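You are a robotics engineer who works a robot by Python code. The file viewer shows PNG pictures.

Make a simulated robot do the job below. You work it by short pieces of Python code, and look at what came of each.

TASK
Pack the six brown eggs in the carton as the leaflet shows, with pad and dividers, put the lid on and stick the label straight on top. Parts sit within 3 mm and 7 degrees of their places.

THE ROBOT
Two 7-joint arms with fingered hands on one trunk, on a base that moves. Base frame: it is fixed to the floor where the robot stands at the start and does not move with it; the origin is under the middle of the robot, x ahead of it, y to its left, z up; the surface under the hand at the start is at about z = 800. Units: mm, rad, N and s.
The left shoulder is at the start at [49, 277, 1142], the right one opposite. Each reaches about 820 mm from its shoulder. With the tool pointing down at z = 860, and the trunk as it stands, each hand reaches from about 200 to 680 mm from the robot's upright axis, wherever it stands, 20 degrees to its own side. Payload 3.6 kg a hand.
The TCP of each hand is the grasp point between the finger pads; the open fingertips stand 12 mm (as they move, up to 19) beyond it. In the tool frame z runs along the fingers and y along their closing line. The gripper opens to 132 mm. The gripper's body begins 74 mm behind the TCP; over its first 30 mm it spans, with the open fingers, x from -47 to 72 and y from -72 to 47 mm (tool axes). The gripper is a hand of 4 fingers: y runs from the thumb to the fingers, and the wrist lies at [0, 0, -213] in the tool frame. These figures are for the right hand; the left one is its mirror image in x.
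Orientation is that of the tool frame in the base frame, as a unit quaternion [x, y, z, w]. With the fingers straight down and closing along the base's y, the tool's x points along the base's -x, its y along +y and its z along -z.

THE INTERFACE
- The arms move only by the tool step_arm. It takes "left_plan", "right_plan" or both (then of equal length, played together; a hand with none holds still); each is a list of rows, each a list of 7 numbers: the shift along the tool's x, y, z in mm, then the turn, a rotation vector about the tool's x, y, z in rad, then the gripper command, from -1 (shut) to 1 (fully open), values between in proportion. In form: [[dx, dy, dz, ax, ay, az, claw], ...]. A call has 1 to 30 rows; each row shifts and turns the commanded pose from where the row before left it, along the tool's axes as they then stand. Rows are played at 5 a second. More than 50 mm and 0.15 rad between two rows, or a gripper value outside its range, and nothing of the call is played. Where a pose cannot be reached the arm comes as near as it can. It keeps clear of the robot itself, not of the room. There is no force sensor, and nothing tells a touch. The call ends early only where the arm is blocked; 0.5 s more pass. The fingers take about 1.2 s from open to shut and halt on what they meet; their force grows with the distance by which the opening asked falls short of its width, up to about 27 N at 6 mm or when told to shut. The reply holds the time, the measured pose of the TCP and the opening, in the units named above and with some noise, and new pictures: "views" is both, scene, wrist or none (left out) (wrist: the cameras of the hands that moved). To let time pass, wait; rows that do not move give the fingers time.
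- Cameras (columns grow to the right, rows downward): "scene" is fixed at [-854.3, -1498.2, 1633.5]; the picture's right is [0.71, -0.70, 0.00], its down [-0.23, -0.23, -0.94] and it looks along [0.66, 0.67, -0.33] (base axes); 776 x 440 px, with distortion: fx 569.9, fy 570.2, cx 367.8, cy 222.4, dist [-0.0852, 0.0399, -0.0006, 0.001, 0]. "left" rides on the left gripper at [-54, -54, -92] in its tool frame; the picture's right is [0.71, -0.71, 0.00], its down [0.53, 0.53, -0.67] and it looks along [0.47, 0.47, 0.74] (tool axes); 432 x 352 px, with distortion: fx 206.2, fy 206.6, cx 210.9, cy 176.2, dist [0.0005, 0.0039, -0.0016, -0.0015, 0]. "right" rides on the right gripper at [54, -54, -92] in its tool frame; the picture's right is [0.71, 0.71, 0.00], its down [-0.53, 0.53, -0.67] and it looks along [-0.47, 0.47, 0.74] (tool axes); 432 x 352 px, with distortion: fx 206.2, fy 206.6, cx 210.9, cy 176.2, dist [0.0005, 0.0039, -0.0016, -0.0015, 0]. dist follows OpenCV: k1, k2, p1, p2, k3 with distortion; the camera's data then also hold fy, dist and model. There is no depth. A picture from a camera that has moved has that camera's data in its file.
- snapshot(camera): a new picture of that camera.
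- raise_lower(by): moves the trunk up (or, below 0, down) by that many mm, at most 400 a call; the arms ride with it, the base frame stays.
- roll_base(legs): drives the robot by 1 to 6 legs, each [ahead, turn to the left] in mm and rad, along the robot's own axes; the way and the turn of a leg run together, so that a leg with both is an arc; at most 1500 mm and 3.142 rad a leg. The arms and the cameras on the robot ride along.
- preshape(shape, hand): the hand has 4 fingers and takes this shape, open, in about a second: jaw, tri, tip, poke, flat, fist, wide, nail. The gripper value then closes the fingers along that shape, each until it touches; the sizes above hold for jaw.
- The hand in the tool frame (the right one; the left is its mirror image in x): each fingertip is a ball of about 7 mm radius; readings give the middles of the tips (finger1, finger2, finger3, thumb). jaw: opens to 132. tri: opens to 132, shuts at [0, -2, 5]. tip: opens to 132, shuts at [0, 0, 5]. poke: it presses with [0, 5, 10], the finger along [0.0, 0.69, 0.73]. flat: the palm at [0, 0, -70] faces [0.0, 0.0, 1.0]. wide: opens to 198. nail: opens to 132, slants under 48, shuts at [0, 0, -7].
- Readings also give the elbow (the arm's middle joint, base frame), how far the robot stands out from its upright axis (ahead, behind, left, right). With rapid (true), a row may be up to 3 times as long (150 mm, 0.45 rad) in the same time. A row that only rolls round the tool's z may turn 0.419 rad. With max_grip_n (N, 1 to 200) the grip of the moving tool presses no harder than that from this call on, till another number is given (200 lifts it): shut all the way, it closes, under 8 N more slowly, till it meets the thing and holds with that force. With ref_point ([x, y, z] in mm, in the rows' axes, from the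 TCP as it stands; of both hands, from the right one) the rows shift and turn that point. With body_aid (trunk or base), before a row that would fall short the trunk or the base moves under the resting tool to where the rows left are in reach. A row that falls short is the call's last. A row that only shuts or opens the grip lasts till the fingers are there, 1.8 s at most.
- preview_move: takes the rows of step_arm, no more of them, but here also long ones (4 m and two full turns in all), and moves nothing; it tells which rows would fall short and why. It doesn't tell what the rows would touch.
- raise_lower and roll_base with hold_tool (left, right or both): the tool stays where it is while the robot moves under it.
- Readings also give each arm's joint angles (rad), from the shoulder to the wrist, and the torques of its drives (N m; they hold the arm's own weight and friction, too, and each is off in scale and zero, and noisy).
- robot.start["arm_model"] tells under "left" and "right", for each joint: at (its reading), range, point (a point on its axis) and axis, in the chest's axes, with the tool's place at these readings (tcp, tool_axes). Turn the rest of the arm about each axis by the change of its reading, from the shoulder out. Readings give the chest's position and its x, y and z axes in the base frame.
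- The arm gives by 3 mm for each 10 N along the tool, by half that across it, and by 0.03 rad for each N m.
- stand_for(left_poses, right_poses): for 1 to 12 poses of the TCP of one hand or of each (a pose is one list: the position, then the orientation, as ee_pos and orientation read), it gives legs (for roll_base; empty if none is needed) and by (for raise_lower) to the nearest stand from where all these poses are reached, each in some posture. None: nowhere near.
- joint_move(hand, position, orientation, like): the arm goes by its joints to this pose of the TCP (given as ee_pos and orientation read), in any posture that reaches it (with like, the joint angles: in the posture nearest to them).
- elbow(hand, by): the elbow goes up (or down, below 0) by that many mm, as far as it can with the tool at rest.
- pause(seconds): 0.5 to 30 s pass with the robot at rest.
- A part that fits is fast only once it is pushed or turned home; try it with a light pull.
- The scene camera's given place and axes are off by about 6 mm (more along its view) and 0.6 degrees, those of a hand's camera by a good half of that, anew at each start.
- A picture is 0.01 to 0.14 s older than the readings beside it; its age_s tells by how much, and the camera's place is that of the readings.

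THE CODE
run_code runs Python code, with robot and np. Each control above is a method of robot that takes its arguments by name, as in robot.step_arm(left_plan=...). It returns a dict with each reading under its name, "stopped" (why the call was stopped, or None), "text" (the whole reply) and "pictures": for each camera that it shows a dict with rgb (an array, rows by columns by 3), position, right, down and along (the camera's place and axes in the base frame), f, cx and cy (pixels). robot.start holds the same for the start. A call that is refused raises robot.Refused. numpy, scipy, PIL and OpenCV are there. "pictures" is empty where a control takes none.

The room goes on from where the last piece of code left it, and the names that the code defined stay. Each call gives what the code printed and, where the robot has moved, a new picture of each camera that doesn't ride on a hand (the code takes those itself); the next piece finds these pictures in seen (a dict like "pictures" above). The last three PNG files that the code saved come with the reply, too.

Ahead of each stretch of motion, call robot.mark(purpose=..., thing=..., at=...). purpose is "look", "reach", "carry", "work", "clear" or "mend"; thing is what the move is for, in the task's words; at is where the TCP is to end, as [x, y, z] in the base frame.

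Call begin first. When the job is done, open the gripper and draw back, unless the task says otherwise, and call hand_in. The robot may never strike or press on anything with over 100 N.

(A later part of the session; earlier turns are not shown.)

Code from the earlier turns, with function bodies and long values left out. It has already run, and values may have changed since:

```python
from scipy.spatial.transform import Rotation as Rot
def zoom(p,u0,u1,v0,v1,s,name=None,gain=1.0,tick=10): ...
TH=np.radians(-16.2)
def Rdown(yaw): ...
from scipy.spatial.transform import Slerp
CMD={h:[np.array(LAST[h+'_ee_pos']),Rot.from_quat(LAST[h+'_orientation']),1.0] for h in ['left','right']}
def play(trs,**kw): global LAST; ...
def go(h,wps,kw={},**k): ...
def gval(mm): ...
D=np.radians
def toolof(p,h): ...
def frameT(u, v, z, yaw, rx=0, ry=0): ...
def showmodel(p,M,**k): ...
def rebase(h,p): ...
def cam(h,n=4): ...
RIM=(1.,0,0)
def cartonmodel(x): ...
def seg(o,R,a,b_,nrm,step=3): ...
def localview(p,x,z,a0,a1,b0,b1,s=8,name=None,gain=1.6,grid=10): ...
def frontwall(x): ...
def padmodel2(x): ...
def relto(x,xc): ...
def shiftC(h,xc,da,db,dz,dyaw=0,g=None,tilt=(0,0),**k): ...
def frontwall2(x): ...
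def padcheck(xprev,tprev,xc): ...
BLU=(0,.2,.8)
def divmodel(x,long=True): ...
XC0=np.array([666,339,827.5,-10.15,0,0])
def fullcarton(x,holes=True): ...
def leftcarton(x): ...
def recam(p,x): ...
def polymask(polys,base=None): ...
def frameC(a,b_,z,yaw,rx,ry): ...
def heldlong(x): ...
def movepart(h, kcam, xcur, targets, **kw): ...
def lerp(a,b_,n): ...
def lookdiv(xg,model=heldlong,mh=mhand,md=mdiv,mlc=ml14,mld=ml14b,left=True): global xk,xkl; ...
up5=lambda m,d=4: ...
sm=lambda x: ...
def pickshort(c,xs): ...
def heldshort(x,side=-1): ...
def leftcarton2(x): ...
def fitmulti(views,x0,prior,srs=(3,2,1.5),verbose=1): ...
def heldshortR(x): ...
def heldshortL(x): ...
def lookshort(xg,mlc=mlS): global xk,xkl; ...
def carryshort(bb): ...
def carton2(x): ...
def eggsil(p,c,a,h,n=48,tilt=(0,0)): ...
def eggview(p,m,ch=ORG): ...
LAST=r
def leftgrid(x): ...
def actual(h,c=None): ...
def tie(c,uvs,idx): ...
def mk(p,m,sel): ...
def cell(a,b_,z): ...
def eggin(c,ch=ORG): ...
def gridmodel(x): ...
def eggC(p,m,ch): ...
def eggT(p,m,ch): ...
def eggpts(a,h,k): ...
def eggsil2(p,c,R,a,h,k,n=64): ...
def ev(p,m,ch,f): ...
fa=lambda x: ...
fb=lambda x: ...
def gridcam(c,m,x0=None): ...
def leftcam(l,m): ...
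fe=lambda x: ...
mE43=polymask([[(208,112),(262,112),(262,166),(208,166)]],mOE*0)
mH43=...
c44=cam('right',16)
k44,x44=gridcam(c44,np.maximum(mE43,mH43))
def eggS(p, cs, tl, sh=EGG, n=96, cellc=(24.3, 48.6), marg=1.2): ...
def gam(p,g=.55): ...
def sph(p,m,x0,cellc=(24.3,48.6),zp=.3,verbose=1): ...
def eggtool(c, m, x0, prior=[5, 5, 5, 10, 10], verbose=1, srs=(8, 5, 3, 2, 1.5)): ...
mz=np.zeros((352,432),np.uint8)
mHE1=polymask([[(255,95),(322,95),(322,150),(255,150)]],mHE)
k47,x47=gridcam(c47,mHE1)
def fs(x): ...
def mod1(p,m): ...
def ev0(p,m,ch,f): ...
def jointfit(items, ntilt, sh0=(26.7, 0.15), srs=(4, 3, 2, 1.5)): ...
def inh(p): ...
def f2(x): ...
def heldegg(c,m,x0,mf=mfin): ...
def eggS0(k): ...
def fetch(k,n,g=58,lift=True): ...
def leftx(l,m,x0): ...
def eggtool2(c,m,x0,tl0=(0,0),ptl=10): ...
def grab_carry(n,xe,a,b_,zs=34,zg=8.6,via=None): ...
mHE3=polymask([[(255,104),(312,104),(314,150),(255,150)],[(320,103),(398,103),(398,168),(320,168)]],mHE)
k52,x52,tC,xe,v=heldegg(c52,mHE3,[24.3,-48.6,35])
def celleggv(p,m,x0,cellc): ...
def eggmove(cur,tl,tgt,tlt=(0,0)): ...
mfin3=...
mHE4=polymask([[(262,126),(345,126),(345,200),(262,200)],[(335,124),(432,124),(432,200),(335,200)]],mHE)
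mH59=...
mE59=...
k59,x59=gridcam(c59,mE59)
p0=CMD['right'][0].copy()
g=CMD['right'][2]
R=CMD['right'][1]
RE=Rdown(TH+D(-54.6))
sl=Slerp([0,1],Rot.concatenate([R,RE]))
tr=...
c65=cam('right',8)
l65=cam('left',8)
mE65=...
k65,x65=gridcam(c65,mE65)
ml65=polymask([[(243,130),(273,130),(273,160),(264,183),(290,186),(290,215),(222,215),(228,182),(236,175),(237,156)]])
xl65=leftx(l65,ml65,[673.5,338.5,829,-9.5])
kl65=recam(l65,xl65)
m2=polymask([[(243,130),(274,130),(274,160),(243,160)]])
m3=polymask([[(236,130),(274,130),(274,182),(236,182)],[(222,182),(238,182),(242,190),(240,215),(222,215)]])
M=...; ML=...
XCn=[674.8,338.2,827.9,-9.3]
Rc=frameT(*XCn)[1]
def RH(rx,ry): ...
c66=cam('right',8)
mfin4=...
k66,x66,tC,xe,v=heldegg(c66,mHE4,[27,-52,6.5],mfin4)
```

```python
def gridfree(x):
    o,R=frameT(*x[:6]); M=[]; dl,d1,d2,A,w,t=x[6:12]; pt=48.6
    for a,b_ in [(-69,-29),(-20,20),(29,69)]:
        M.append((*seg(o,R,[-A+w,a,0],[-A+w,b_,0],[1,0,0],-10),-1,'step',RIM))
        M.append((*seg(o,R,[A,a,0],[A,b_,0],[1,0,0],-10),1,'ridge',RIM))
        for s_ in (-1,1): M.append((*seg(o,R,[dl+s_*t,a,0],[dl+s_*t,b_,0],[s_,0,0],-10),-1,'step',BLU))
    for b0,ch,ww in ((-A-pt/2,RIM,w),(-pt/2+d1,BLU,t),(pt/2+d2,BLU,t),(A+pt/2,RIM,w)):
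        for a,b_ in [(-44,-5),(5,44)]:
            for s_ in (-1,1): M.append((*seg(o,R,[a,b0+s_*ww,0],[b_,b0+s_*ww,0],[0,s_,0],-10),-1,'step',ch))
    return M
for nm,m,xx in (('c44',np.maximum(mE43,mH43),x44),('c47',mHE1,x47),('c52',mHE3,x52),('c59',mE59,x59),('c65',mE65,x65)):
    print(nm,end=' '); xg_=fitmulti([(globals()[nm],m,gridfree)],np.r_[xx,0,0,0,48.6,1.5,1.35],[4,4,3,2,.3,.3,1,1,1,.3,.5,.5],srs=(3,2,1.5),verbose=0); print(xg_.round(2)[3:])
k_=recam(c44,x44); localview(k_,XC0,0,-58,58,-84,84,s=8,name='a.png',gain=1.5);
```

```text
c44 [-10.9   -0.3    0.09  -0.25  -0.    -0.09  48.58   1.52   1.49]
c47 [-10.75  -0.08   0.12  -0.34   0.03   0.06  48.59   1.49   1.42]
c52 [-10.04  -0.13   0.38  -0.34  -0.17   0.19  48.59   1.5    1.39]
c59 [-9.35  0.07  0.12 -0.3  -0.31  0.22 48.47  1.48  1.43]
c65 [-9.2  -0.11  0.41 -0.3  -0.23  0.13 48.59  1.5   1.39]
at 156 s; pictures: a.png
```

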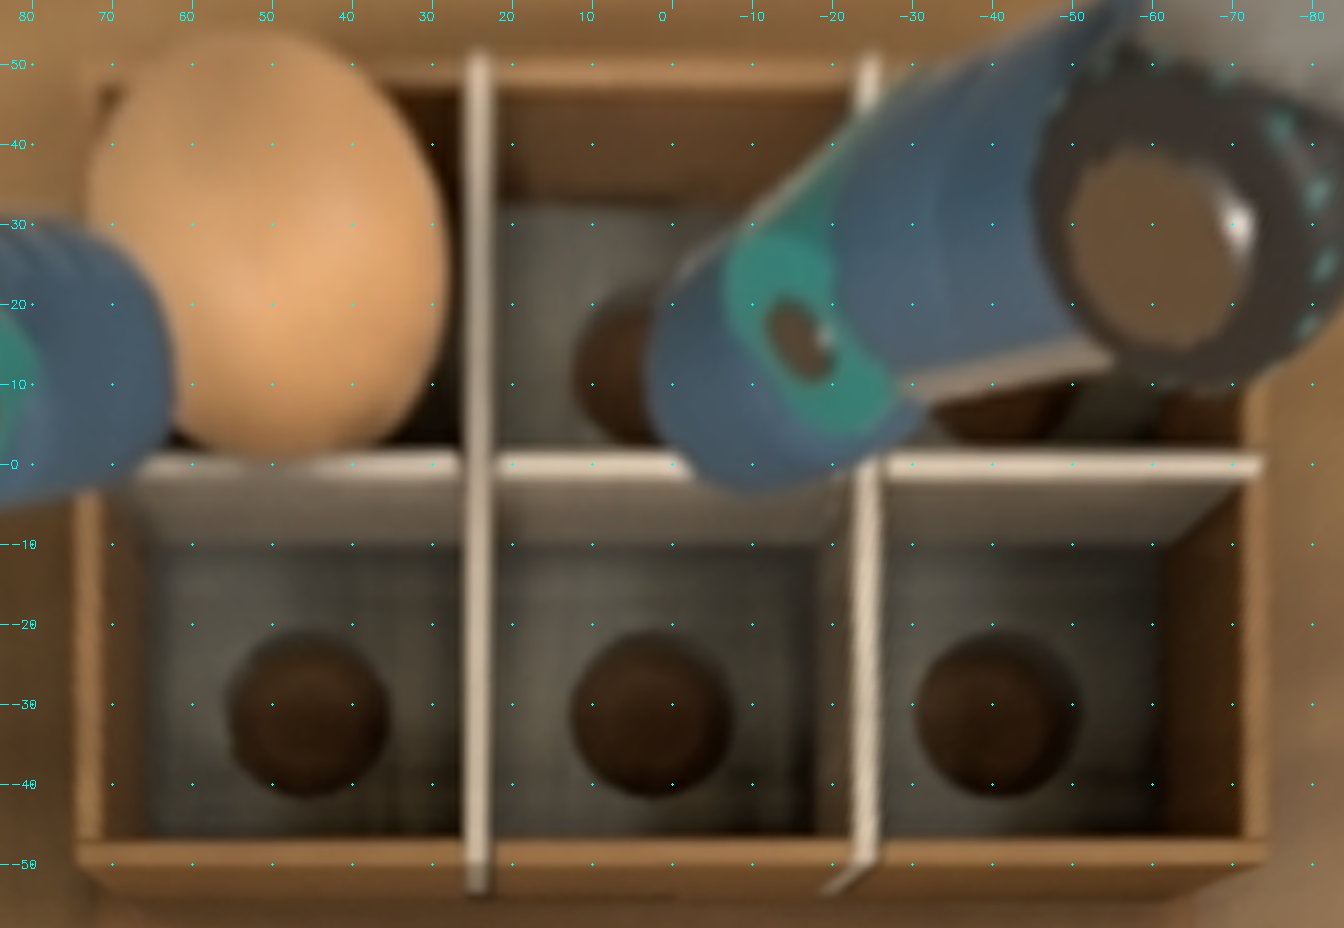

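```python
R=CMD['right'][1]
go('right',[(CMD['right'][0]+R.apply([.2,-.7,1.0]),None,gval(44))],n=1)
go('right',[(None,None,-1)],n=1,kw=dict(max_grip_n=3))
c67=cam('right',6); k67,x67,tC,xe,v=heldegg(c67,mHE4,[27,-52,6.5]); print(LAST['right_fingertips'])
p1,R1_=eggmove([xe[0]+(xe[2]-6.4)*.7,xe[1],6.4],(16.2,7.3),[24.1,-51.7,7.0],(5.2,0))
go('right',[(p1,R1_,None)],n=5)
c68=cam('right',8); k68,x68,tC,xe,v=heldegg(c68,mHE4,[24,-51.5,7]); print(LAST['right_fingertips'])
showmodel(gam(k68,.75),v[2](xe),s=6,box=(120,315,100,215),name='a.png');
```

```text
right t 157.0 T [694.7 282.5 844.7] err [2.5 1.3 0.5] rot [ 0.  -0.1 -0.4] gap 52.0 q [1.243, 0.442, -1.009, 1.25, 1.292, -1.571, 0.363] elbow [ 512.   40. 1043.]
right t 158.2 T [694.6 282.6 844.7] err [2.5 1.4 0.5] rot [ 0.  -0.1 -0.4] gap 37.1 q [1.243, 0.443, -1.009, 1.25, 1.292, -1.571, 0.365] elbow [ 512.   40. 1043.]
fit [673.88 338.06 827.41  -9.13   0.49   0.57] med 0.23 149
fit [ 26.98 -52.17   6.9   17.24   8.6 ] sd [0.3  0.05 0.29 0.75 0.88] [(46, -0.0)]
TCP [ 27.1 -52.9  18.1] egg rel. TCP in tool [-0.4 -0.2 11.2]
[[23.9, 0.9, 5.0], [0.1, 25.3, 4.3], [-26.0, -0.4, 4.2], [0.1, -25.0, 4.5]]
right t 159.7 T [691.5 285.7 844.9] err [3.5 1.  0.3] rot [ 0.3  0.  -0.3] gap 36.8 q [1.311, 0.382, -1.115, 1.267, 1.175, -1.656, 0.476] elbow [ 517.   62. 1058.]
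fit [674.83 337.92 827.55  -9.12   0.54   0.35] med 0.1 92
fit [ 23.97 -51.19   7.05   7.39   2.25] sd [0.37 0.07 0.29 1.06 1.35] [(37, 0.0)]
TCP [ 22.8 -49.8  18.3] egg rel. TCP in tool [-0.3 -0.1 11.4]
[[23.9, 0.9, 5.0], [0.1, 25.3, 4.3], [-25.7, 0.5, 4.3], [0.1, -25.0, 4.5]]
at 160 s; pictures: scene, a.png
```

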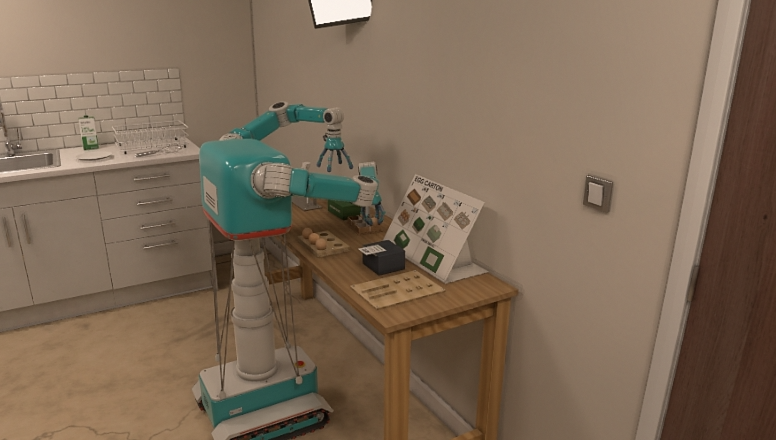

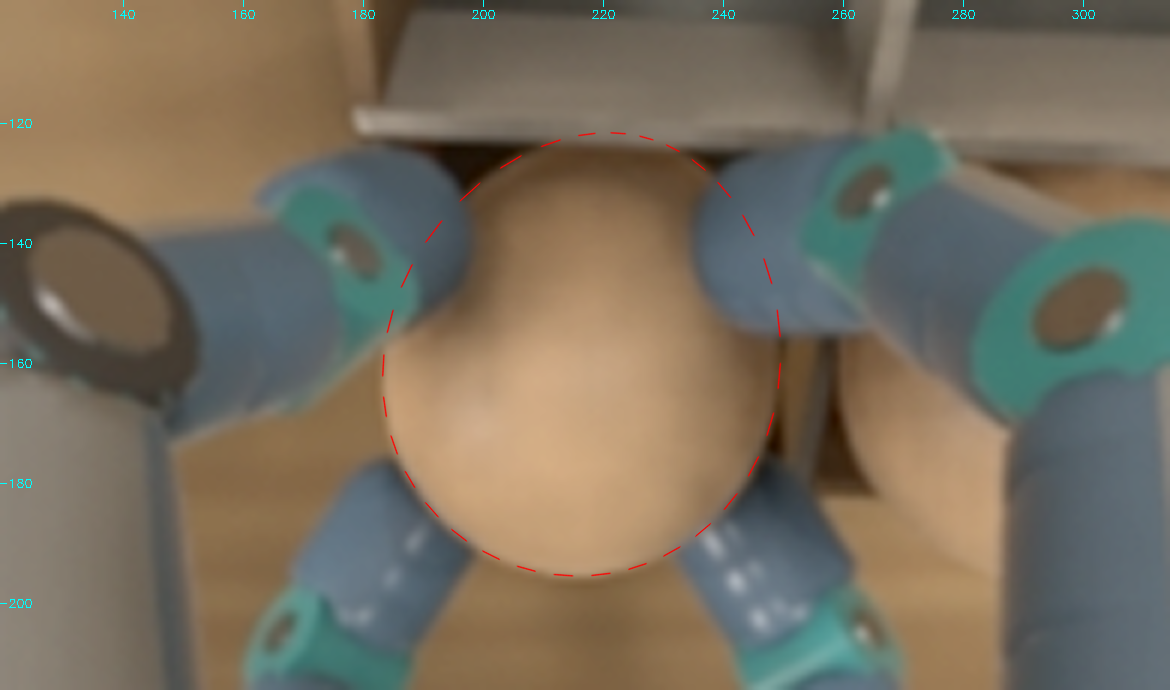

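```python
p1,R1_=eggmove([24.4,-51.2,7.0],(6.6,0.3),[24.3,-52.0,6.2],(4.6,0))
go('right',[(p1,R1_,None)],n=2,kw=dict(max_grip_n=1.5))
c69=cam('right',6); k69,x69,tC,xe,v=heldegg(c69,mHE4,[24,-51.8,6.7]); print(LAST['right_fingertips'])
im=showmodel(gam(k69,.75),v[2](xe),s=6,box=(120,315,100,215),name='a.png')
```

```text
right t 160.6 T [689.4 285.6 845.1] err [1.7 1.3 1.4] rot [ 0.5  0.  -0.2] gap 38.3 q [1.323, 0.365, -1.129, 1.251, 1.166, -1.672, 0.48] elbow [ 516.   69. 1058.]
fit [675.13 338.77 826.99  -9.27   0.57   0.28] med 0.1 83
fit [ 23.92 -51.01   6.8   -2.46  -4.16] sd [0.39 0.15 0.28 3.83 2.55] [(37, 0.0)]
TCP [ 22.2 -49.   17.6] egg rel. TCP in tool [-0.9 -0.  11.1]
[[25.1, -0.2, 5.8], [0.1, 25.3, 4.3], [-26.1, 0.1, 3.6], [0.1, -25.0, 4.5]]
at 161 s; pictures: scene, a.png
```

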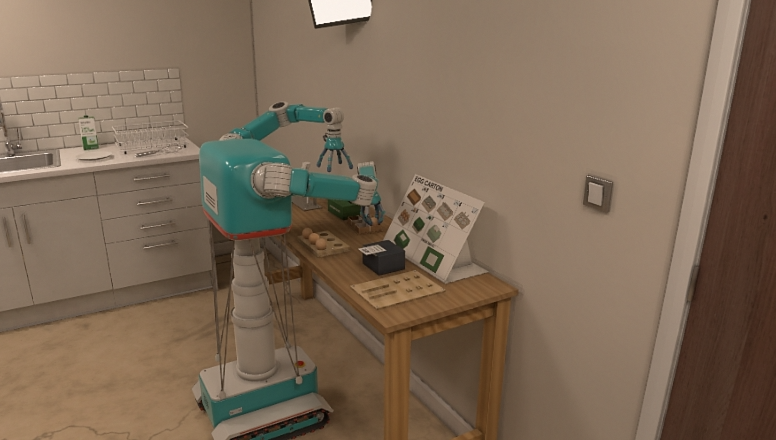

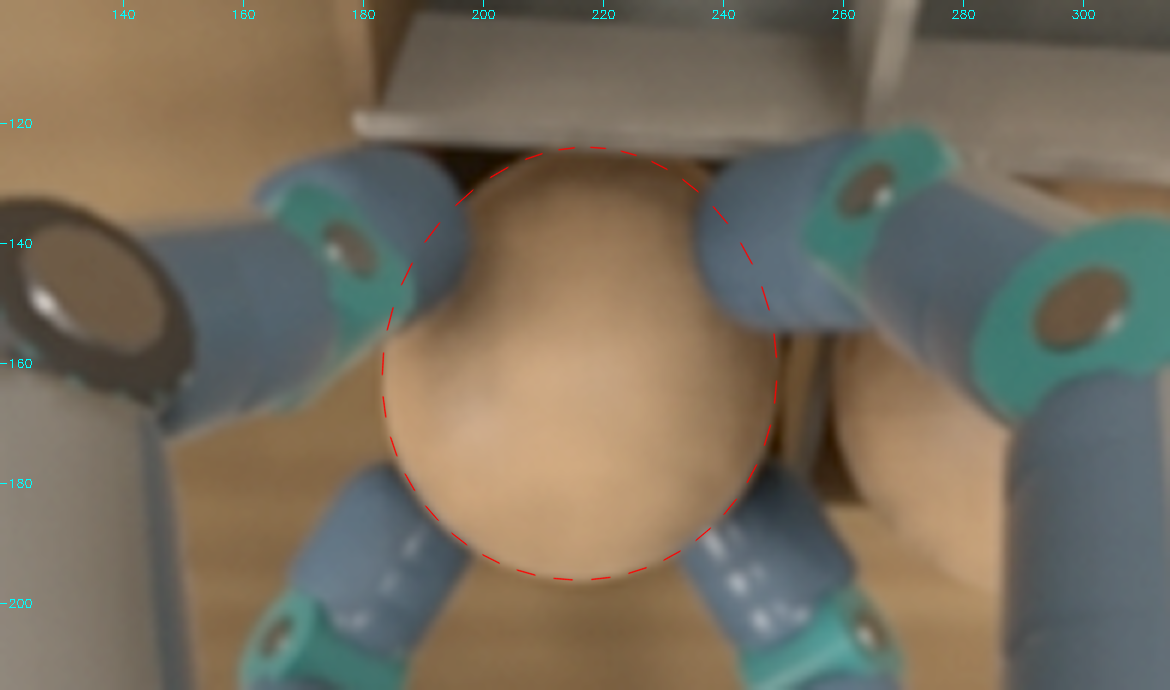

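```python
robot.mark(purpose='clear',thing='egg 3',at=[float(x) for x in cell(23,-50,55)])
go('right',[(None,None,gval(53))],n=1,kw=dict(max_grip_n=1))
c70=cam('right',8); mtop=polymask([[(195,110),(240,110),(240,129),(195,127)]],mfin4); k70,x70,tC,xe,v=heldegg(c70,mHE4,[24,-51.8,6.7],mtop); print(LAST['right_fingertips'])
im=showmodel(gam(k70,.75),v[2](xe),s=6,box=(120,315,100,215),name='a.png')
```

```text
right t 162.1 T [690.3 283.8 843.4] err [ 2.6 -0.5 -0.3] rot [ 0.5  0.  -0.2] gap 53.8 q [1.321, 0.367, -1.129, 1.25, 1.166, -1.672, 0.478] elbow [ 519.   69. 1059.]
fit [674.36 340.65 827.49  -9.95   0.21   0.4 ] med 0.13 91
fit [ 24.49 -52.35   6.57  10.31   4.47] sd [0.23 0.06 0.19 0.97 1.43] [(42, -0.0)]
TCP [ 25.6 -51.3  17. ] egg rel. TCP in tool [ 1.6 -1.4 10.3]
[[31.8, -0.2, 3.9], [-0.6, 34.5, 6.0], [-32.6, -0.5, 5.1], [0.3, -33.2, 4.9]]
at 162 s; pictures: scene, a.png
```

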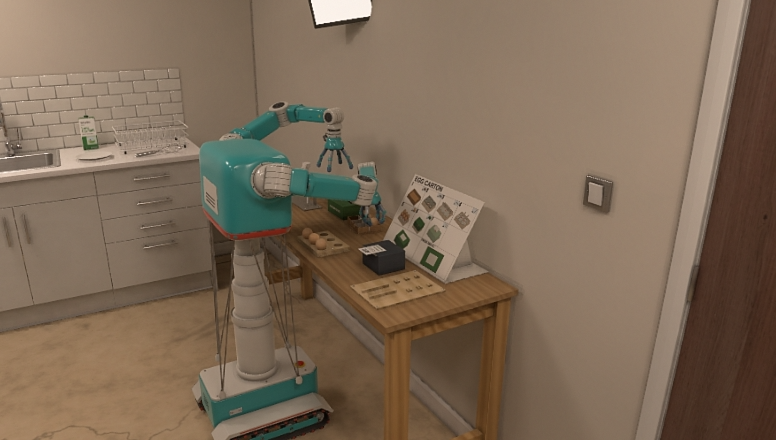

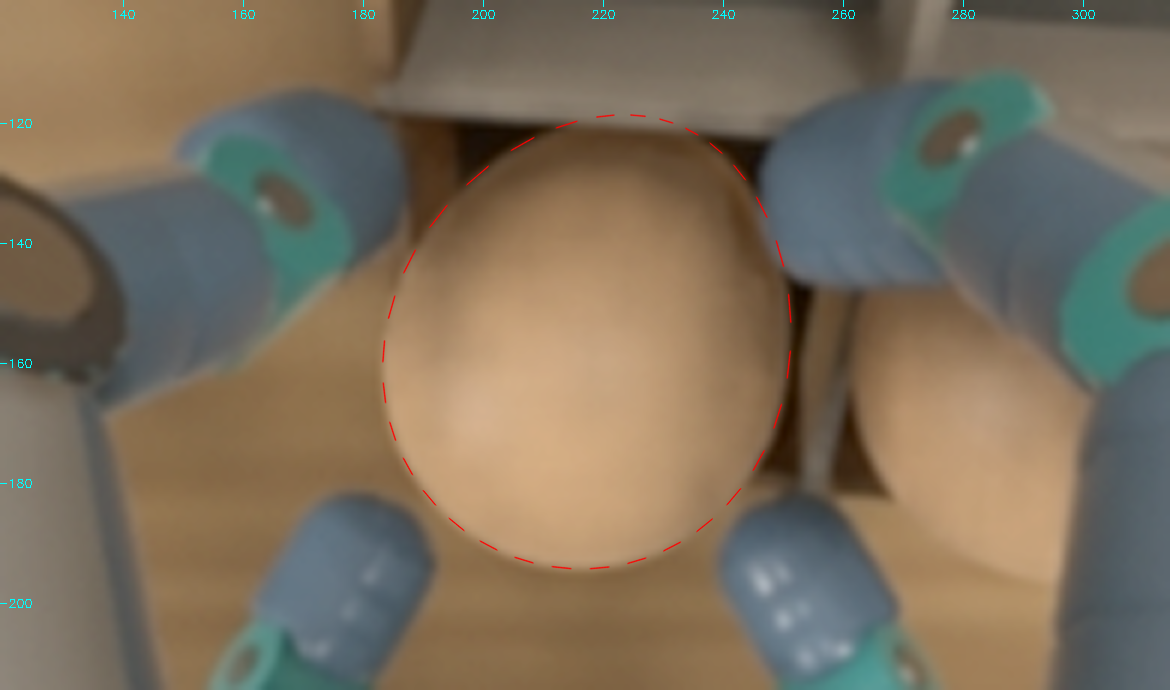

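```python
XCn=[672.6,339.6,827.9,-9.9]; Rc=frameT(*XCn)[1]; RE=Rdown(TH+D(-55.0))
CMD['right'][0]=cell(*tC)
p0=CMD['right'][0].copy(); g=CMD['right'][2]; R=CMD['right'][1]; sl=Slerp([0,1],Rot.concatenate([R,RE]))
tr=[(p0+Rc.apply([-.8,0,2]),R,g),(p0+Rc.apply([-1.6,0,6]),R,g),(p0+Rc.apply([-2,0,13]),sl(.15),g),(p0+Rc.apply([-2,-.5,21]),sl(.5),g),(cell(23,-52,46),sl(.85),g),(cell(22,-52,49),RE,g)]
play({'right':tr})
c71=cam('right',8); l71=cam('left',8)
k71,x71=gridcam(c71,mE65); tC=frameT(*x71)[1].inv().apply(toolof(c71['raw'],'right')[0]-frameT(*x71)[0]); print('TCP',tC.round(1))
zoom(gam(c71,.7),150,410,80,200,6,'a.png',1.05,20); zoom(l71,190,300,100,210,8,'b.png',1.4,10);
```

```text
right t 164.1 T [687.  286.1 876.5] err [ 1.6  1.5 -0.4] rot [ 0.4 -0.   0. ] gap 52.8 q [1.314, 0.424, -1.021, 1.283, 1.278, -1.688, 0.44] elbow [ 518.   49. 1066.]
fit [674.25 340.54 827.86 -11.42  -0.06   0.03] med 0.13 92
TCP [ 21.4 -52.7  48.6]
at 164 s; pictures: scene, a.png, b.png
```

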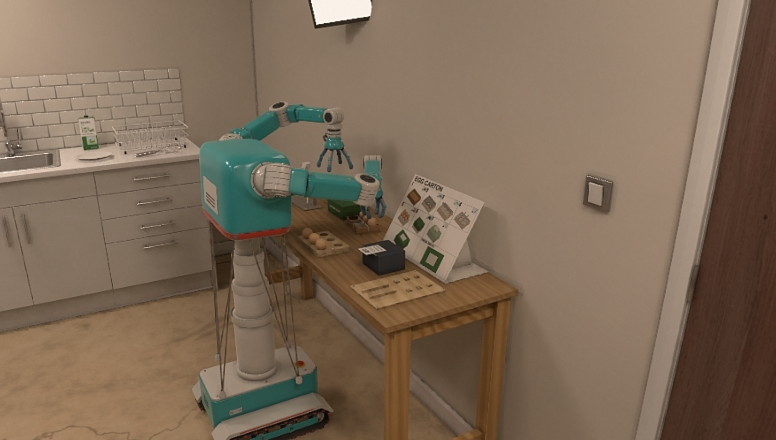

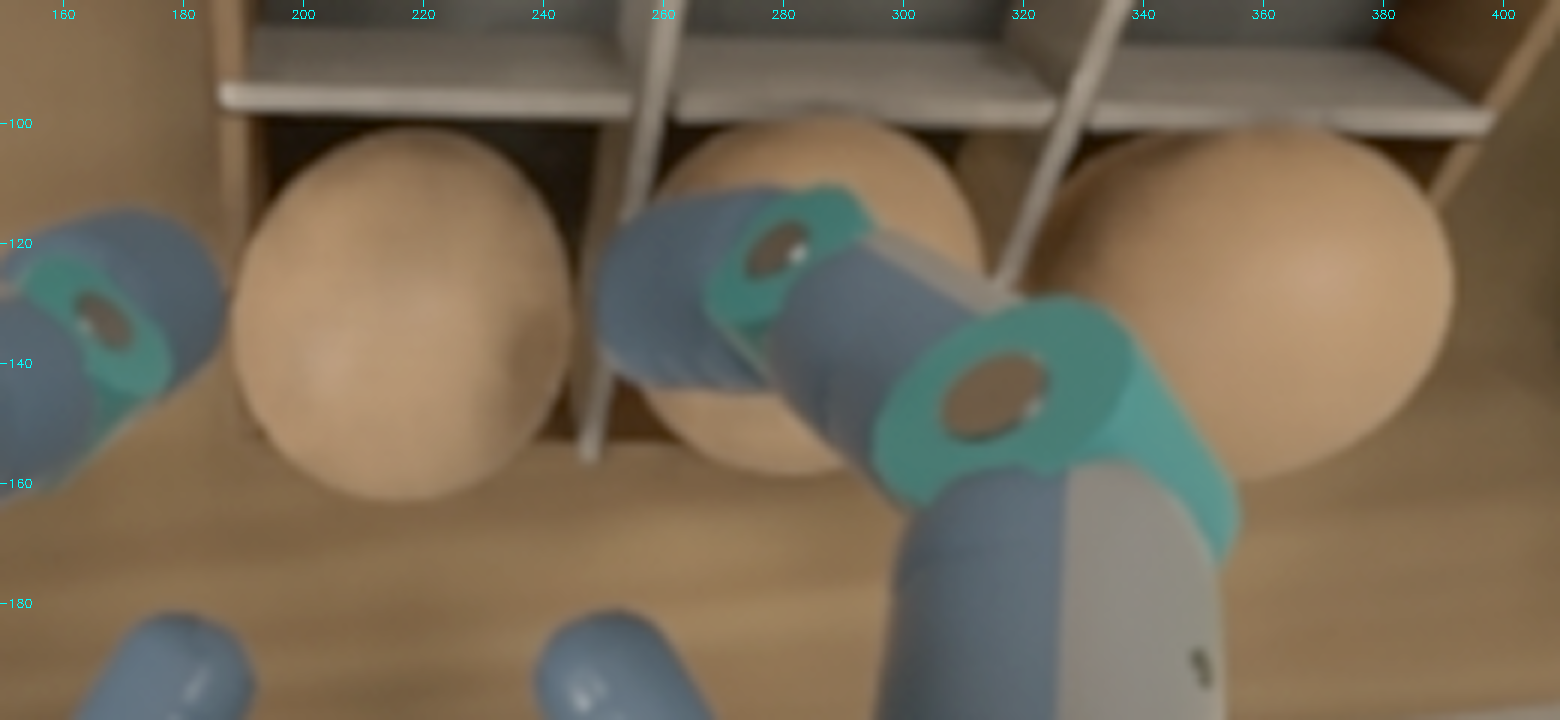

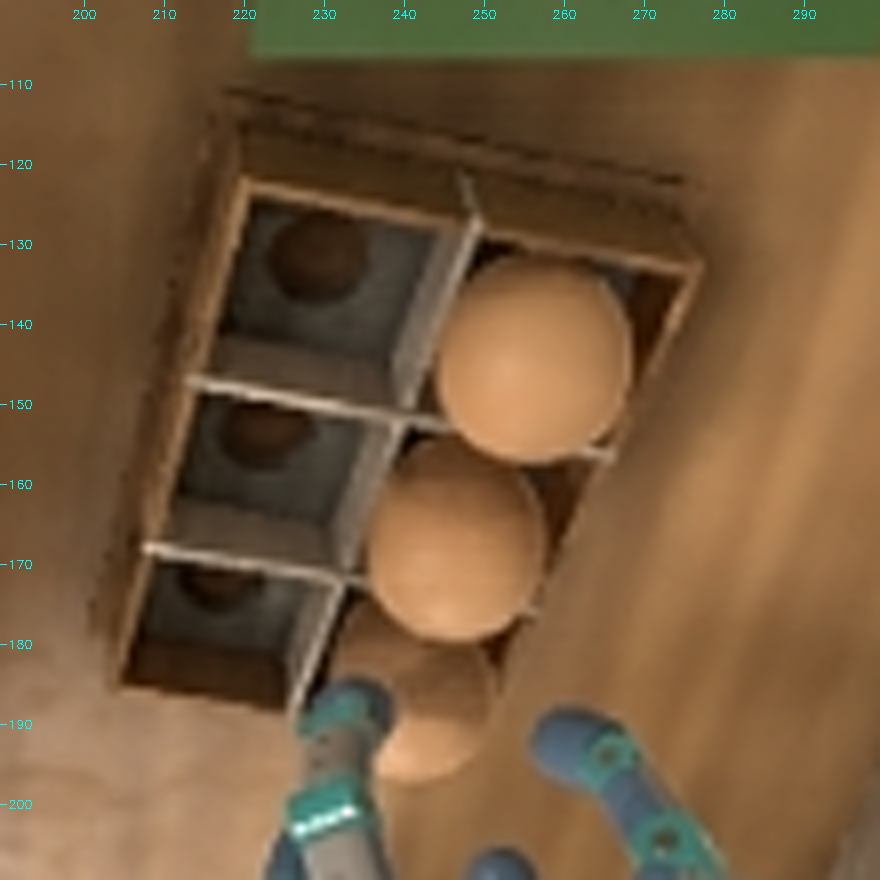

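```python
mH71=polymask([[(80,352),(80,160),(90,133),(112,124),(146,121),(172,112),(188,122),(188,138),(175,153),(138,168),(146,230),(158,195),(176,179),(194,188),(172,260),(260,260),(237,190),(251,179),(272,195),(288,230),(292,166),(276,147),(254,145),(247,136),(248,120),(266,109),(290,108),(302,120),(330,126),(358,165),(360,352)]])
mE71=polymask([[(186,99),(247,99),(247,166),(186,166)],[(256,97),(316,97),(316,162),(256,162)],[(322,99),(395,99),(395,163),(322,163)]],mH71)
XCn=[673,340.5,827.9,-11.4]
k71,x71=gridcam(c71,mE71); tC=frameT(*x71)[1].inv().apply(toolof(c71['raw'],'right')[0]-frameT(*x71)[0]); print('TCP',tC.round(1))
ml71=polymask([[(241,129),(271,129),(271,159),(262,183),(290,186),(290,215),(222,215),(226,182),(232,174),(234,155)]])
xl71=leftx(l71,ml71,[671,341.5,829,-11.6]); kl71=recam(l71,xl71)
m2=polymask([[(241,129),(272,129),(272,159),(241,159)]]); m3=polymask([[(233,130),(274,130),(274,181),(233,181)],[(222,182),(237,182),(241,190),(239,215),(222,215)]])
M=[];ML=[]
for x0,cc,ml in (([24.5,-52,6.3,8,0],(24.3,-48.6),m3),([21,-3.3,6.3,5,-4],(24.3,0),m2),([20.4,48.6,6.3,0,-6],(24.3,48.6),mz)):
    x0=np.array(x0,float); vs=[celleggv(k71,mH71,x0,cc),celleggv(kl71,ml,x0,cc)]; e=fitmulti(vs,x0,[3,3,.5,10,10],srs=(4,3,2,1.5)); M+=vs[0][2](e); ML+=vs[1][2](e)
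    fitmulti(vs[:1],e,[3,3,.5,10,10],srs=(2,1.5))
showmodel(gam(k71,.65),M,s=7,box=(175,405,85,185),gain=1.05,name='a.png');
```

```text
fit [674.22 340.55 827.83 -11.4   -0.05   0.07] med 0.12 81
TCP [ 21.4 -52.7  48.7]
fit [669.42 342.07 828.97 -11.4   -0.17   0.27] med 0.07 96
fit [ 19.78 -52.2    6.63  10.01   4.47] sd [0.15 0.04 0.22 0.65 0.73] [(86, 0.0), (19, -0.6)]
fit [ 19.84 -52.19   6.55  10.     4.58] sd [0.16 0.04 0.22 0.64 0.74] [(86, 0.0)]
fit [19.53 -1.74  7.86 10.55 -8.46] sd [0.11 0.15 0.21 3.83 2.58] [(7, 0.2), (60, -0.0)]
fit [ 16.54  -3.18   7.52  13.76 -17.28] sd [0.31 0.3  0.42 8.1  8.78] [(13, 0.2)]
fit [20.19 48.95  6.1  -0.35 -9.52] sd [0.11 0.1  0.14 1.57 1.71] [(5, 0.1), (73, 0.0)]
fit [15.02 48.9   6.02 -0.52 -7.9 ] sd [0.25 0.5  0.46 2.12 2.3 ] [(32, -0.0)]
at 164 s; pictures: a.png
```

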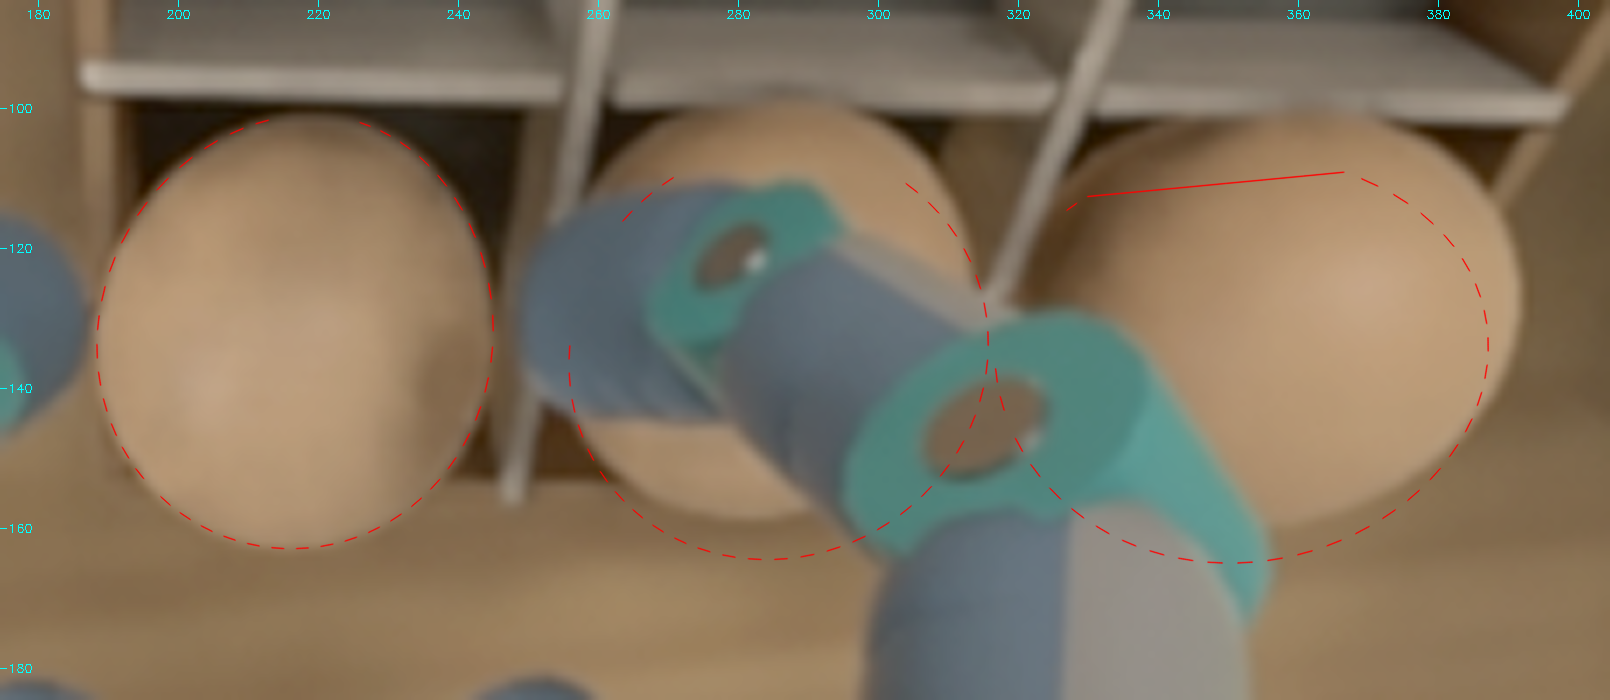

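```python
XCn=[669.9,341.2,827.9,-11.4]
k71,x71=gridcam(c71,mE71); tC=frameT(*x71)[1].inv().apply(toolof(c71['raw'],'right')[0]-frameT(*x71)[0]); print('TCP',tC.round(1))
M=[];ML=[]
for x0,cc,ml in (([24.5,-52,6.3,8,0],(24.3,-48.6),m3),([21,-3.3,6.3,5,-4],(24.3,0),m2),([20.4,48.6,6.3,0,-6],(24.3,48.6),mz)):
    x0=np.array(x0,float); vs=[celleggv(k71,mH71,x0,cc),celleggv(kl71,ml,x0,cc)]; e=fitmulti(vs,x0,[3,3,.5,10,10],srs=(4,3,2,1.5)); M+=vs[0][2](e); ML+=vs[1][2](e)
    fitmulti(vs[:1],e,[3,3,.5,10,10],srs=(2,1.5))
showmodel(gam(k71,.65),M,s=7,box=(175,405,85,185),gain=1.05,name='a.png');
```

```text
fit [669.34 341.69 827.46 -11.1    0.11   0.46] med 0.16 139
TCP [ 25.8 -52.8  49.4]
fit [ 25.06 -52.44   6.45  10.06   5.82] sd [0.16 0.04 0.22 0.64 0.68] [(88, -0.1), (31, 0.2)]
fit [ 24.67 -52.45   7.02   9.85   4.66] sd [0.16 0.04 0.23 0.61 0.73] [(86, -0.0)]
fit [20.63 -3.92  5.69 12.37  0.3 ] sd [0.08 0.08 0.15 1.66 1.12] [(35, -0.1), (61, 0.1)]
fit [20.28 -4.3   6.25 13.72 -0.11] sd [0.24 0.21 0.38 1.59 1.83] [(36, -0.0)]
fit [20.23 48.91  6.13 -1.8  -6.79] sd [0.06 0.07 0.08 0.94 0.83] [(44, -0.0), (73, 0.0)]
fit [20.08 48.64  6.41 -1.22 -6.62] sd [0.24 0.48 0.44 2.02 2.01] [(44, 0.0)]
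at 164 s; pictures: a.png
```

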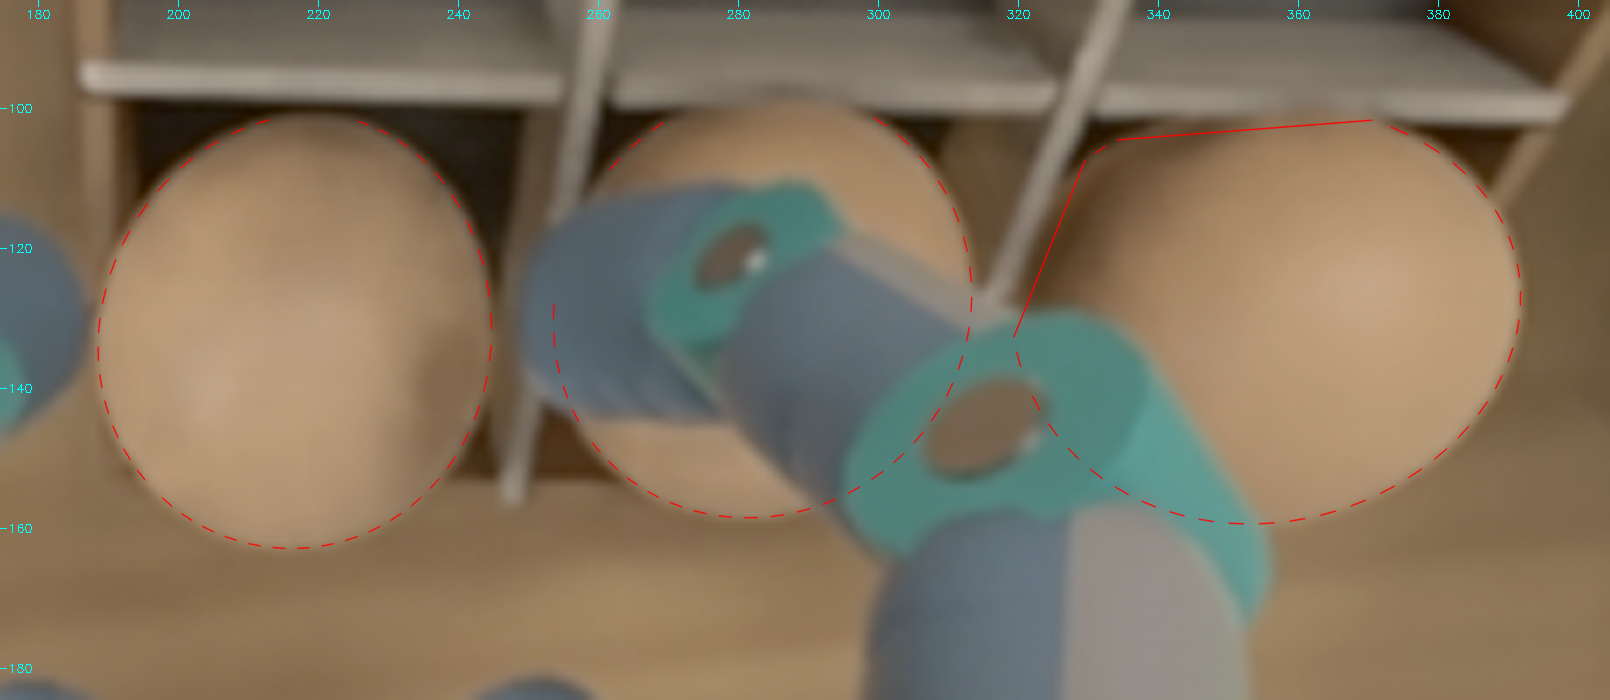

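```python
XCn=[669.8,341.5,827.7,-11.2]; Rc=frameT(*XCn)[1]; RE=Rdown(TH+D(-56.3))
CMD['right'][0]=cell(*tC)
def axis(rx,ry): return Rot.from_rotvec([D(rx),D(ry),0]).apply([0,0,1.])
s=np.array([25.0,-52.4,6.4]); tl=(8.0,4.0)
robot.mark(purpose='mend',thing='egg 3',at=[float(x) for x in cell(*(s+12.5*axis(*tl)))])
go('right',[(cell(*(s+30*axis(*tl)+[-.7,-.3,0])),RH(*tl),gval(52)),(cell(*(s+12.3*axis(*tl)+[-.9,-.5,0])),None,gval(49))],vmax=9,wmax=.06)
c72=cam('right',8)
k72,x72,tC,xe,v=heldegg(c72,mHE4,s,mfin3); print(LAST['right_fingertips'])
showmodel(gam(k72,.75),v[2](xe),s=6,box=(120,315,100,215),name='a.png');
```

```text
right t 165.8 T [686.  283.2 844.8] err [ 2.3  0.2 -1.5] rot [ 0.2 -0.1 -0.1] gap 50.2 q [1.215, 0.463, -0.984, 1.29, 1.319, -1.566, 0.394] elbow [ 509.   27. 1040.]
fit [671.27 342.43 827.82 -10.99   0.38   0.49] med 0.24 148
fit [ 24.24 -52.73   7.56  10.17   3.06] sd [0.21 0.05 0.24 0.69 0.84] [(57, -0.0)]
TCP [ 25.1 -55.6  19.7] egg rel. TCP in tool [ 1.   0.7 12.4]
[[31.9, -0.2, 5.1], [-0.2, 31.0, 4.2], [-31.7, -0.6, 4.4], [0.1, -31.0, 5.3]]
at 166 s; pictures: scene, a.png
```

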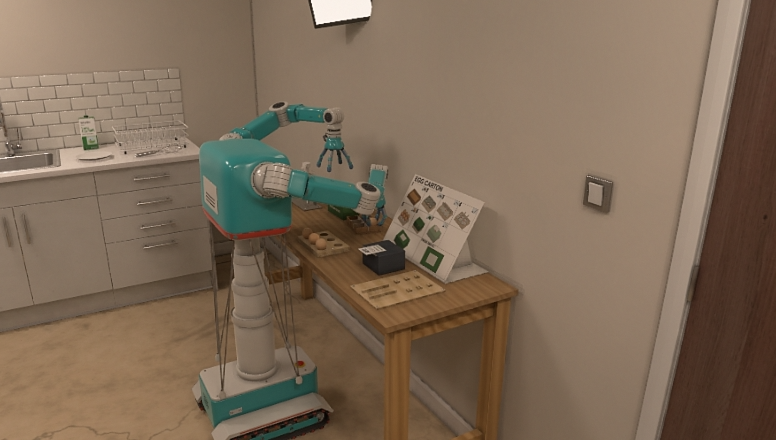

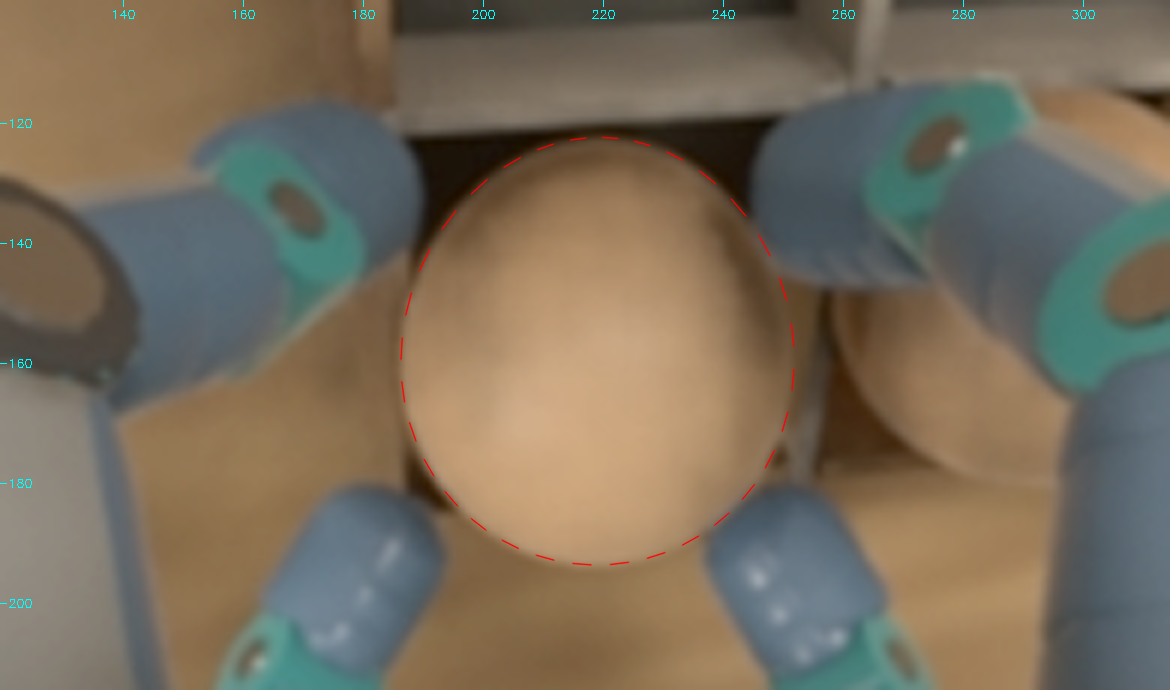

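```python
R=CMD['right'][1]
go('right',[(CMD['right'][0]+R.apply([1.3,1.0,0]),None,gval(43))],n=1)
go('right',[(None,None,-1)],n=1,kw=dict(max_grip_n=3))
c73=cam('right',6); k73,x73,tC,xe,v=heldegg(c73,mHE4,[24.3,-52.5,7.3]); print(LAST['right_fingertips'])
p1,R1_=eggmove([xe[0]+(xe[2]-6.4)*.7,xe[1],6.4],(10.0,3.6),[24.2,-50.2,7.0],(1.5,0))
go('right',[(p1,R1_,None)],n=4)
c74=cam('right',8); k74,x74,tC,xe,v=heldegg(c74,mHE4,[24,-50.2,7.5]); print(LAST['right_fingertips'])
showmodel(gam(k74,.75),v[2](xe),s=6,box=(120,315,100,215),name='a.png');
```

```text
right t 166.7 T [686.3 285.5 845.5] err [ 2.5  0.8 -1. ] rot [ 0.1 -0.2 -0.1] gap 47.2 q [1.216, 0.459, -0.986, 1.288, 1.318, -1.566, 0.398] elbow [ 508.   29. 1043.]
right t 167.9 T [686.5 285.7 845.6] err [ 2.7  1.  -0.9] rot [ 0.2 -0.1 -0.1] gap 35.8 q [1.215, 0.459, -0.984, 1.288, 1.319, -1.566, 0.396] elbow [ 508.   29. 1043.]
fit [670.63 342.39 827.21 -11.06   0.41   0.4 ] med 0.24 149
fit [ 22.7  -52.71   8.07  11.27  -0.94] sd [0.33 0.08 0.38 1.11 1.36] [(45, -0.0)]
TCP [ 24.3 -53.7  19.9] egg rel. TCP in tool [ 0.2 -1.1 11.9]
[[24.7, 0.2, 6.0], [-1.0, 23.3, 4.8], [-24.7, -0.1, 4.8], [0.6, -25.7, 5.6]]
right t 169.0 T [685.2 291.5 846.7] err [ 1.   2.3 -0.4] rot [ 0.3 -0.1 -0. ] gap 36.0 q [1.285, 0.391, -1.059, 1.239, 1.255, -1.639, 0.452] elbow [ 518.   57. 1051.]
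fit [671.45 342.32 827.77 -11.01   0.37   0.63] med 0.25 129
fit [ 22.25 -48.63   8.17   3.76  -3.65] sd [0.32 0.06 0.33 1.26 1.43] [(44, -0.0)]
TCP [ 23.  -47.9  20. ] egg rel. TCP in tool [ 0.1 -1.1 11.9]
[[24.7, 0.2, 6.0], [-1.0, 23.3, 4.8], [-24.7, -0.1, 4.8], [0.6, -25.7, 5.6]]
at 169 s; pictures: scene, a.png
```

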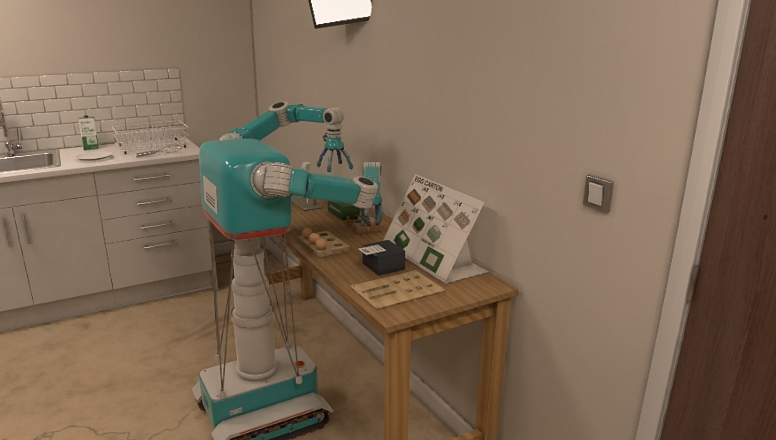

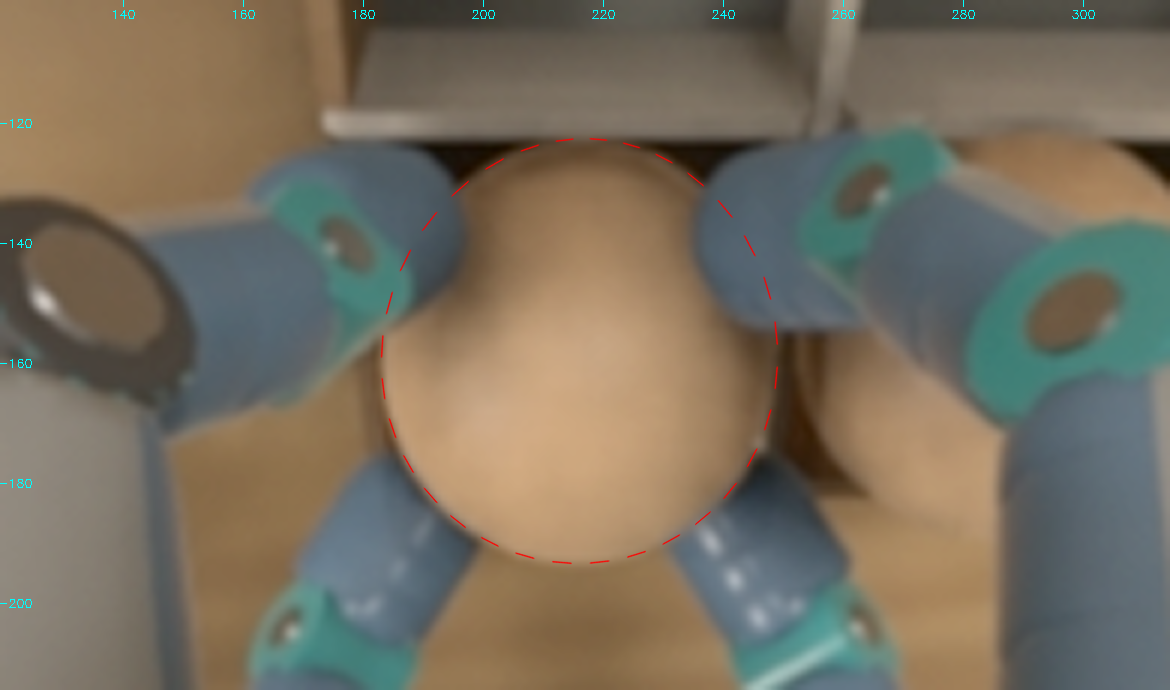

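```python
p1,R1_=eggmove([22.25,-48.6,8.2],(3.3,-3.9),[23.3,-50.3,8.2],(1.5,0))
go('right',[(p1,R1_,None)],n=2,kw=dict(max_grip_n=1.5))
c75=cam('right',8); k75,x75,tC,xe,v=heldegg(c75,mHE4,[23.3,-50.2,8]); print(LAST['right_fingertips'])
showmodel(gam(k75,.75),v[2](xe),s=6,box=(120,315,100,215),name='a.png');
```

```text
right t 170.5 T [687.7 288.1 845.4] err [ 2.   0.5 -1.6] rot [ 0.6  0.  -0.2] gap 37.7 q [1.306, 0.356, -1.052, 1.129, 1.3, -1.676, 0.387] elbow [ 516.   72. 1058.]
fit [670.27 342.11 828.92 -10.83   0.63   0.5 ] med 0.2 131
fit [ 24.62 -50.87   8.16   2.52   0.08] sd [0.31 0.06 0.36 1.1  1.22] [(44, -0.0)]
TCP [ 26.1 -50.   19.6] egg rel. TCP in tool [ 0.2 -0.7 11.6]
[[25.3, -0.7, 4.9], [-1.0, 23.3, 4.8], [-24.7, -0.1, 4.8], [0.6, -25.7, 5.6]]
at 171 s; pictures: scene, a.png
```

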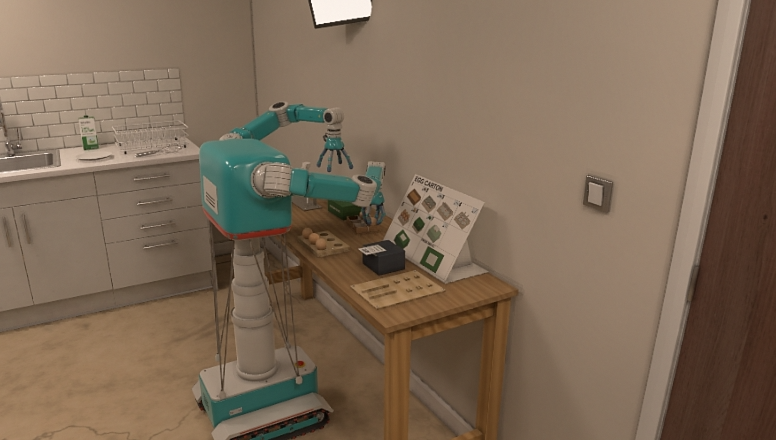

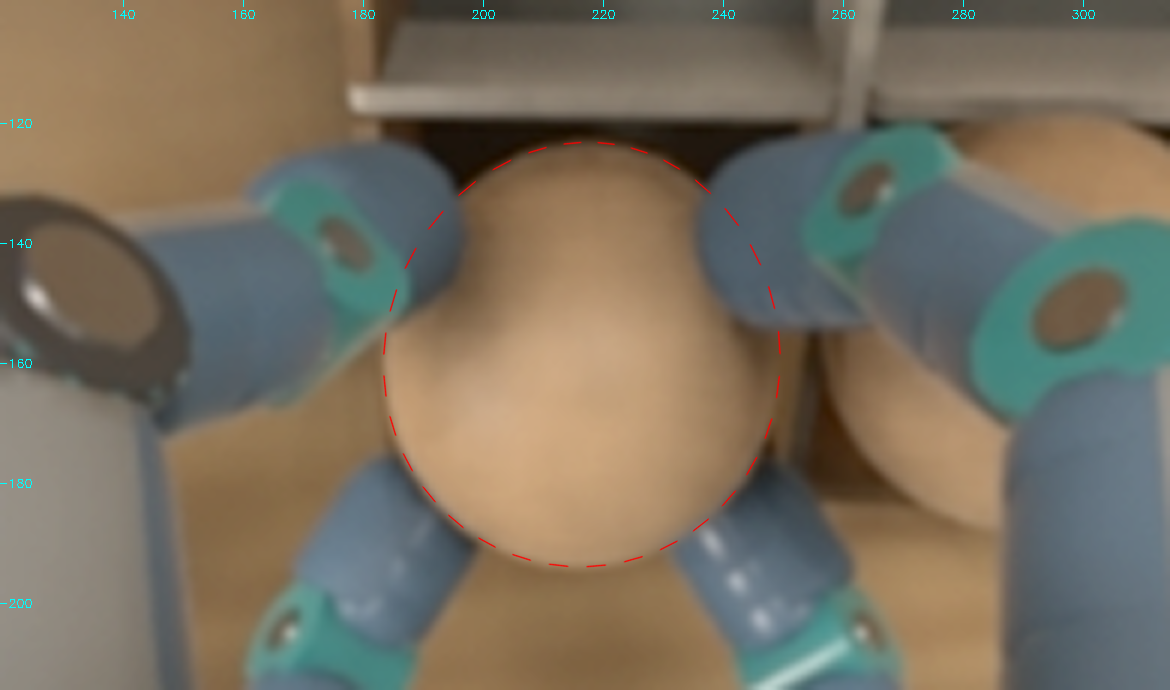

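```python
robot.mark(purpose='clear',thing='egg 3',at=[float(x) for x in cell(24,-50,50)])
go('right',[(None,None,gval(49))],n=1,kw=dict(max_grip_n=1))
c76=cam('right',8); k76,x76,tC,xe,v=heldegg(c76,mHE4,[24.5,-51.8,7.5],mfin3); print(LAST['right_fingertips'])
showmodel(gam(k76,.75),v[2](xe),s=6,box=(120,315,100,215),name='a.png');
```

```text
right t 172.1 T [687.8 287.8 844.9] err [ 2.1  0.3 -2.1] rot [ 0.6  0.  -0.2] gap 47.9 q [1.306, 0.356, -1.052, 1.127, 1.3, -1.676, 0.387] elbow [ 516.   72. 1058.]
fit [670.25 342.09 828.98 -10.82   0.68   0.48] med 0.24 128
fit [ 25.76 -51.26   7.89   2.98   2.96] sd [0.22 0.05 0.26 0.72 0.87] [(55, -0.0)]
TCP [ 26.2 -50.4  19.2] egg rel. TCP in tool [-0.5 -0.  11.3]
[[31.0, -0.3, 6.4], [-0.4, 31.2, 4.5], [-30.7, 0.2, 5.4], [0.8, -30.8, 5.0]]
at 172 s; pictures: scene, a.png
```

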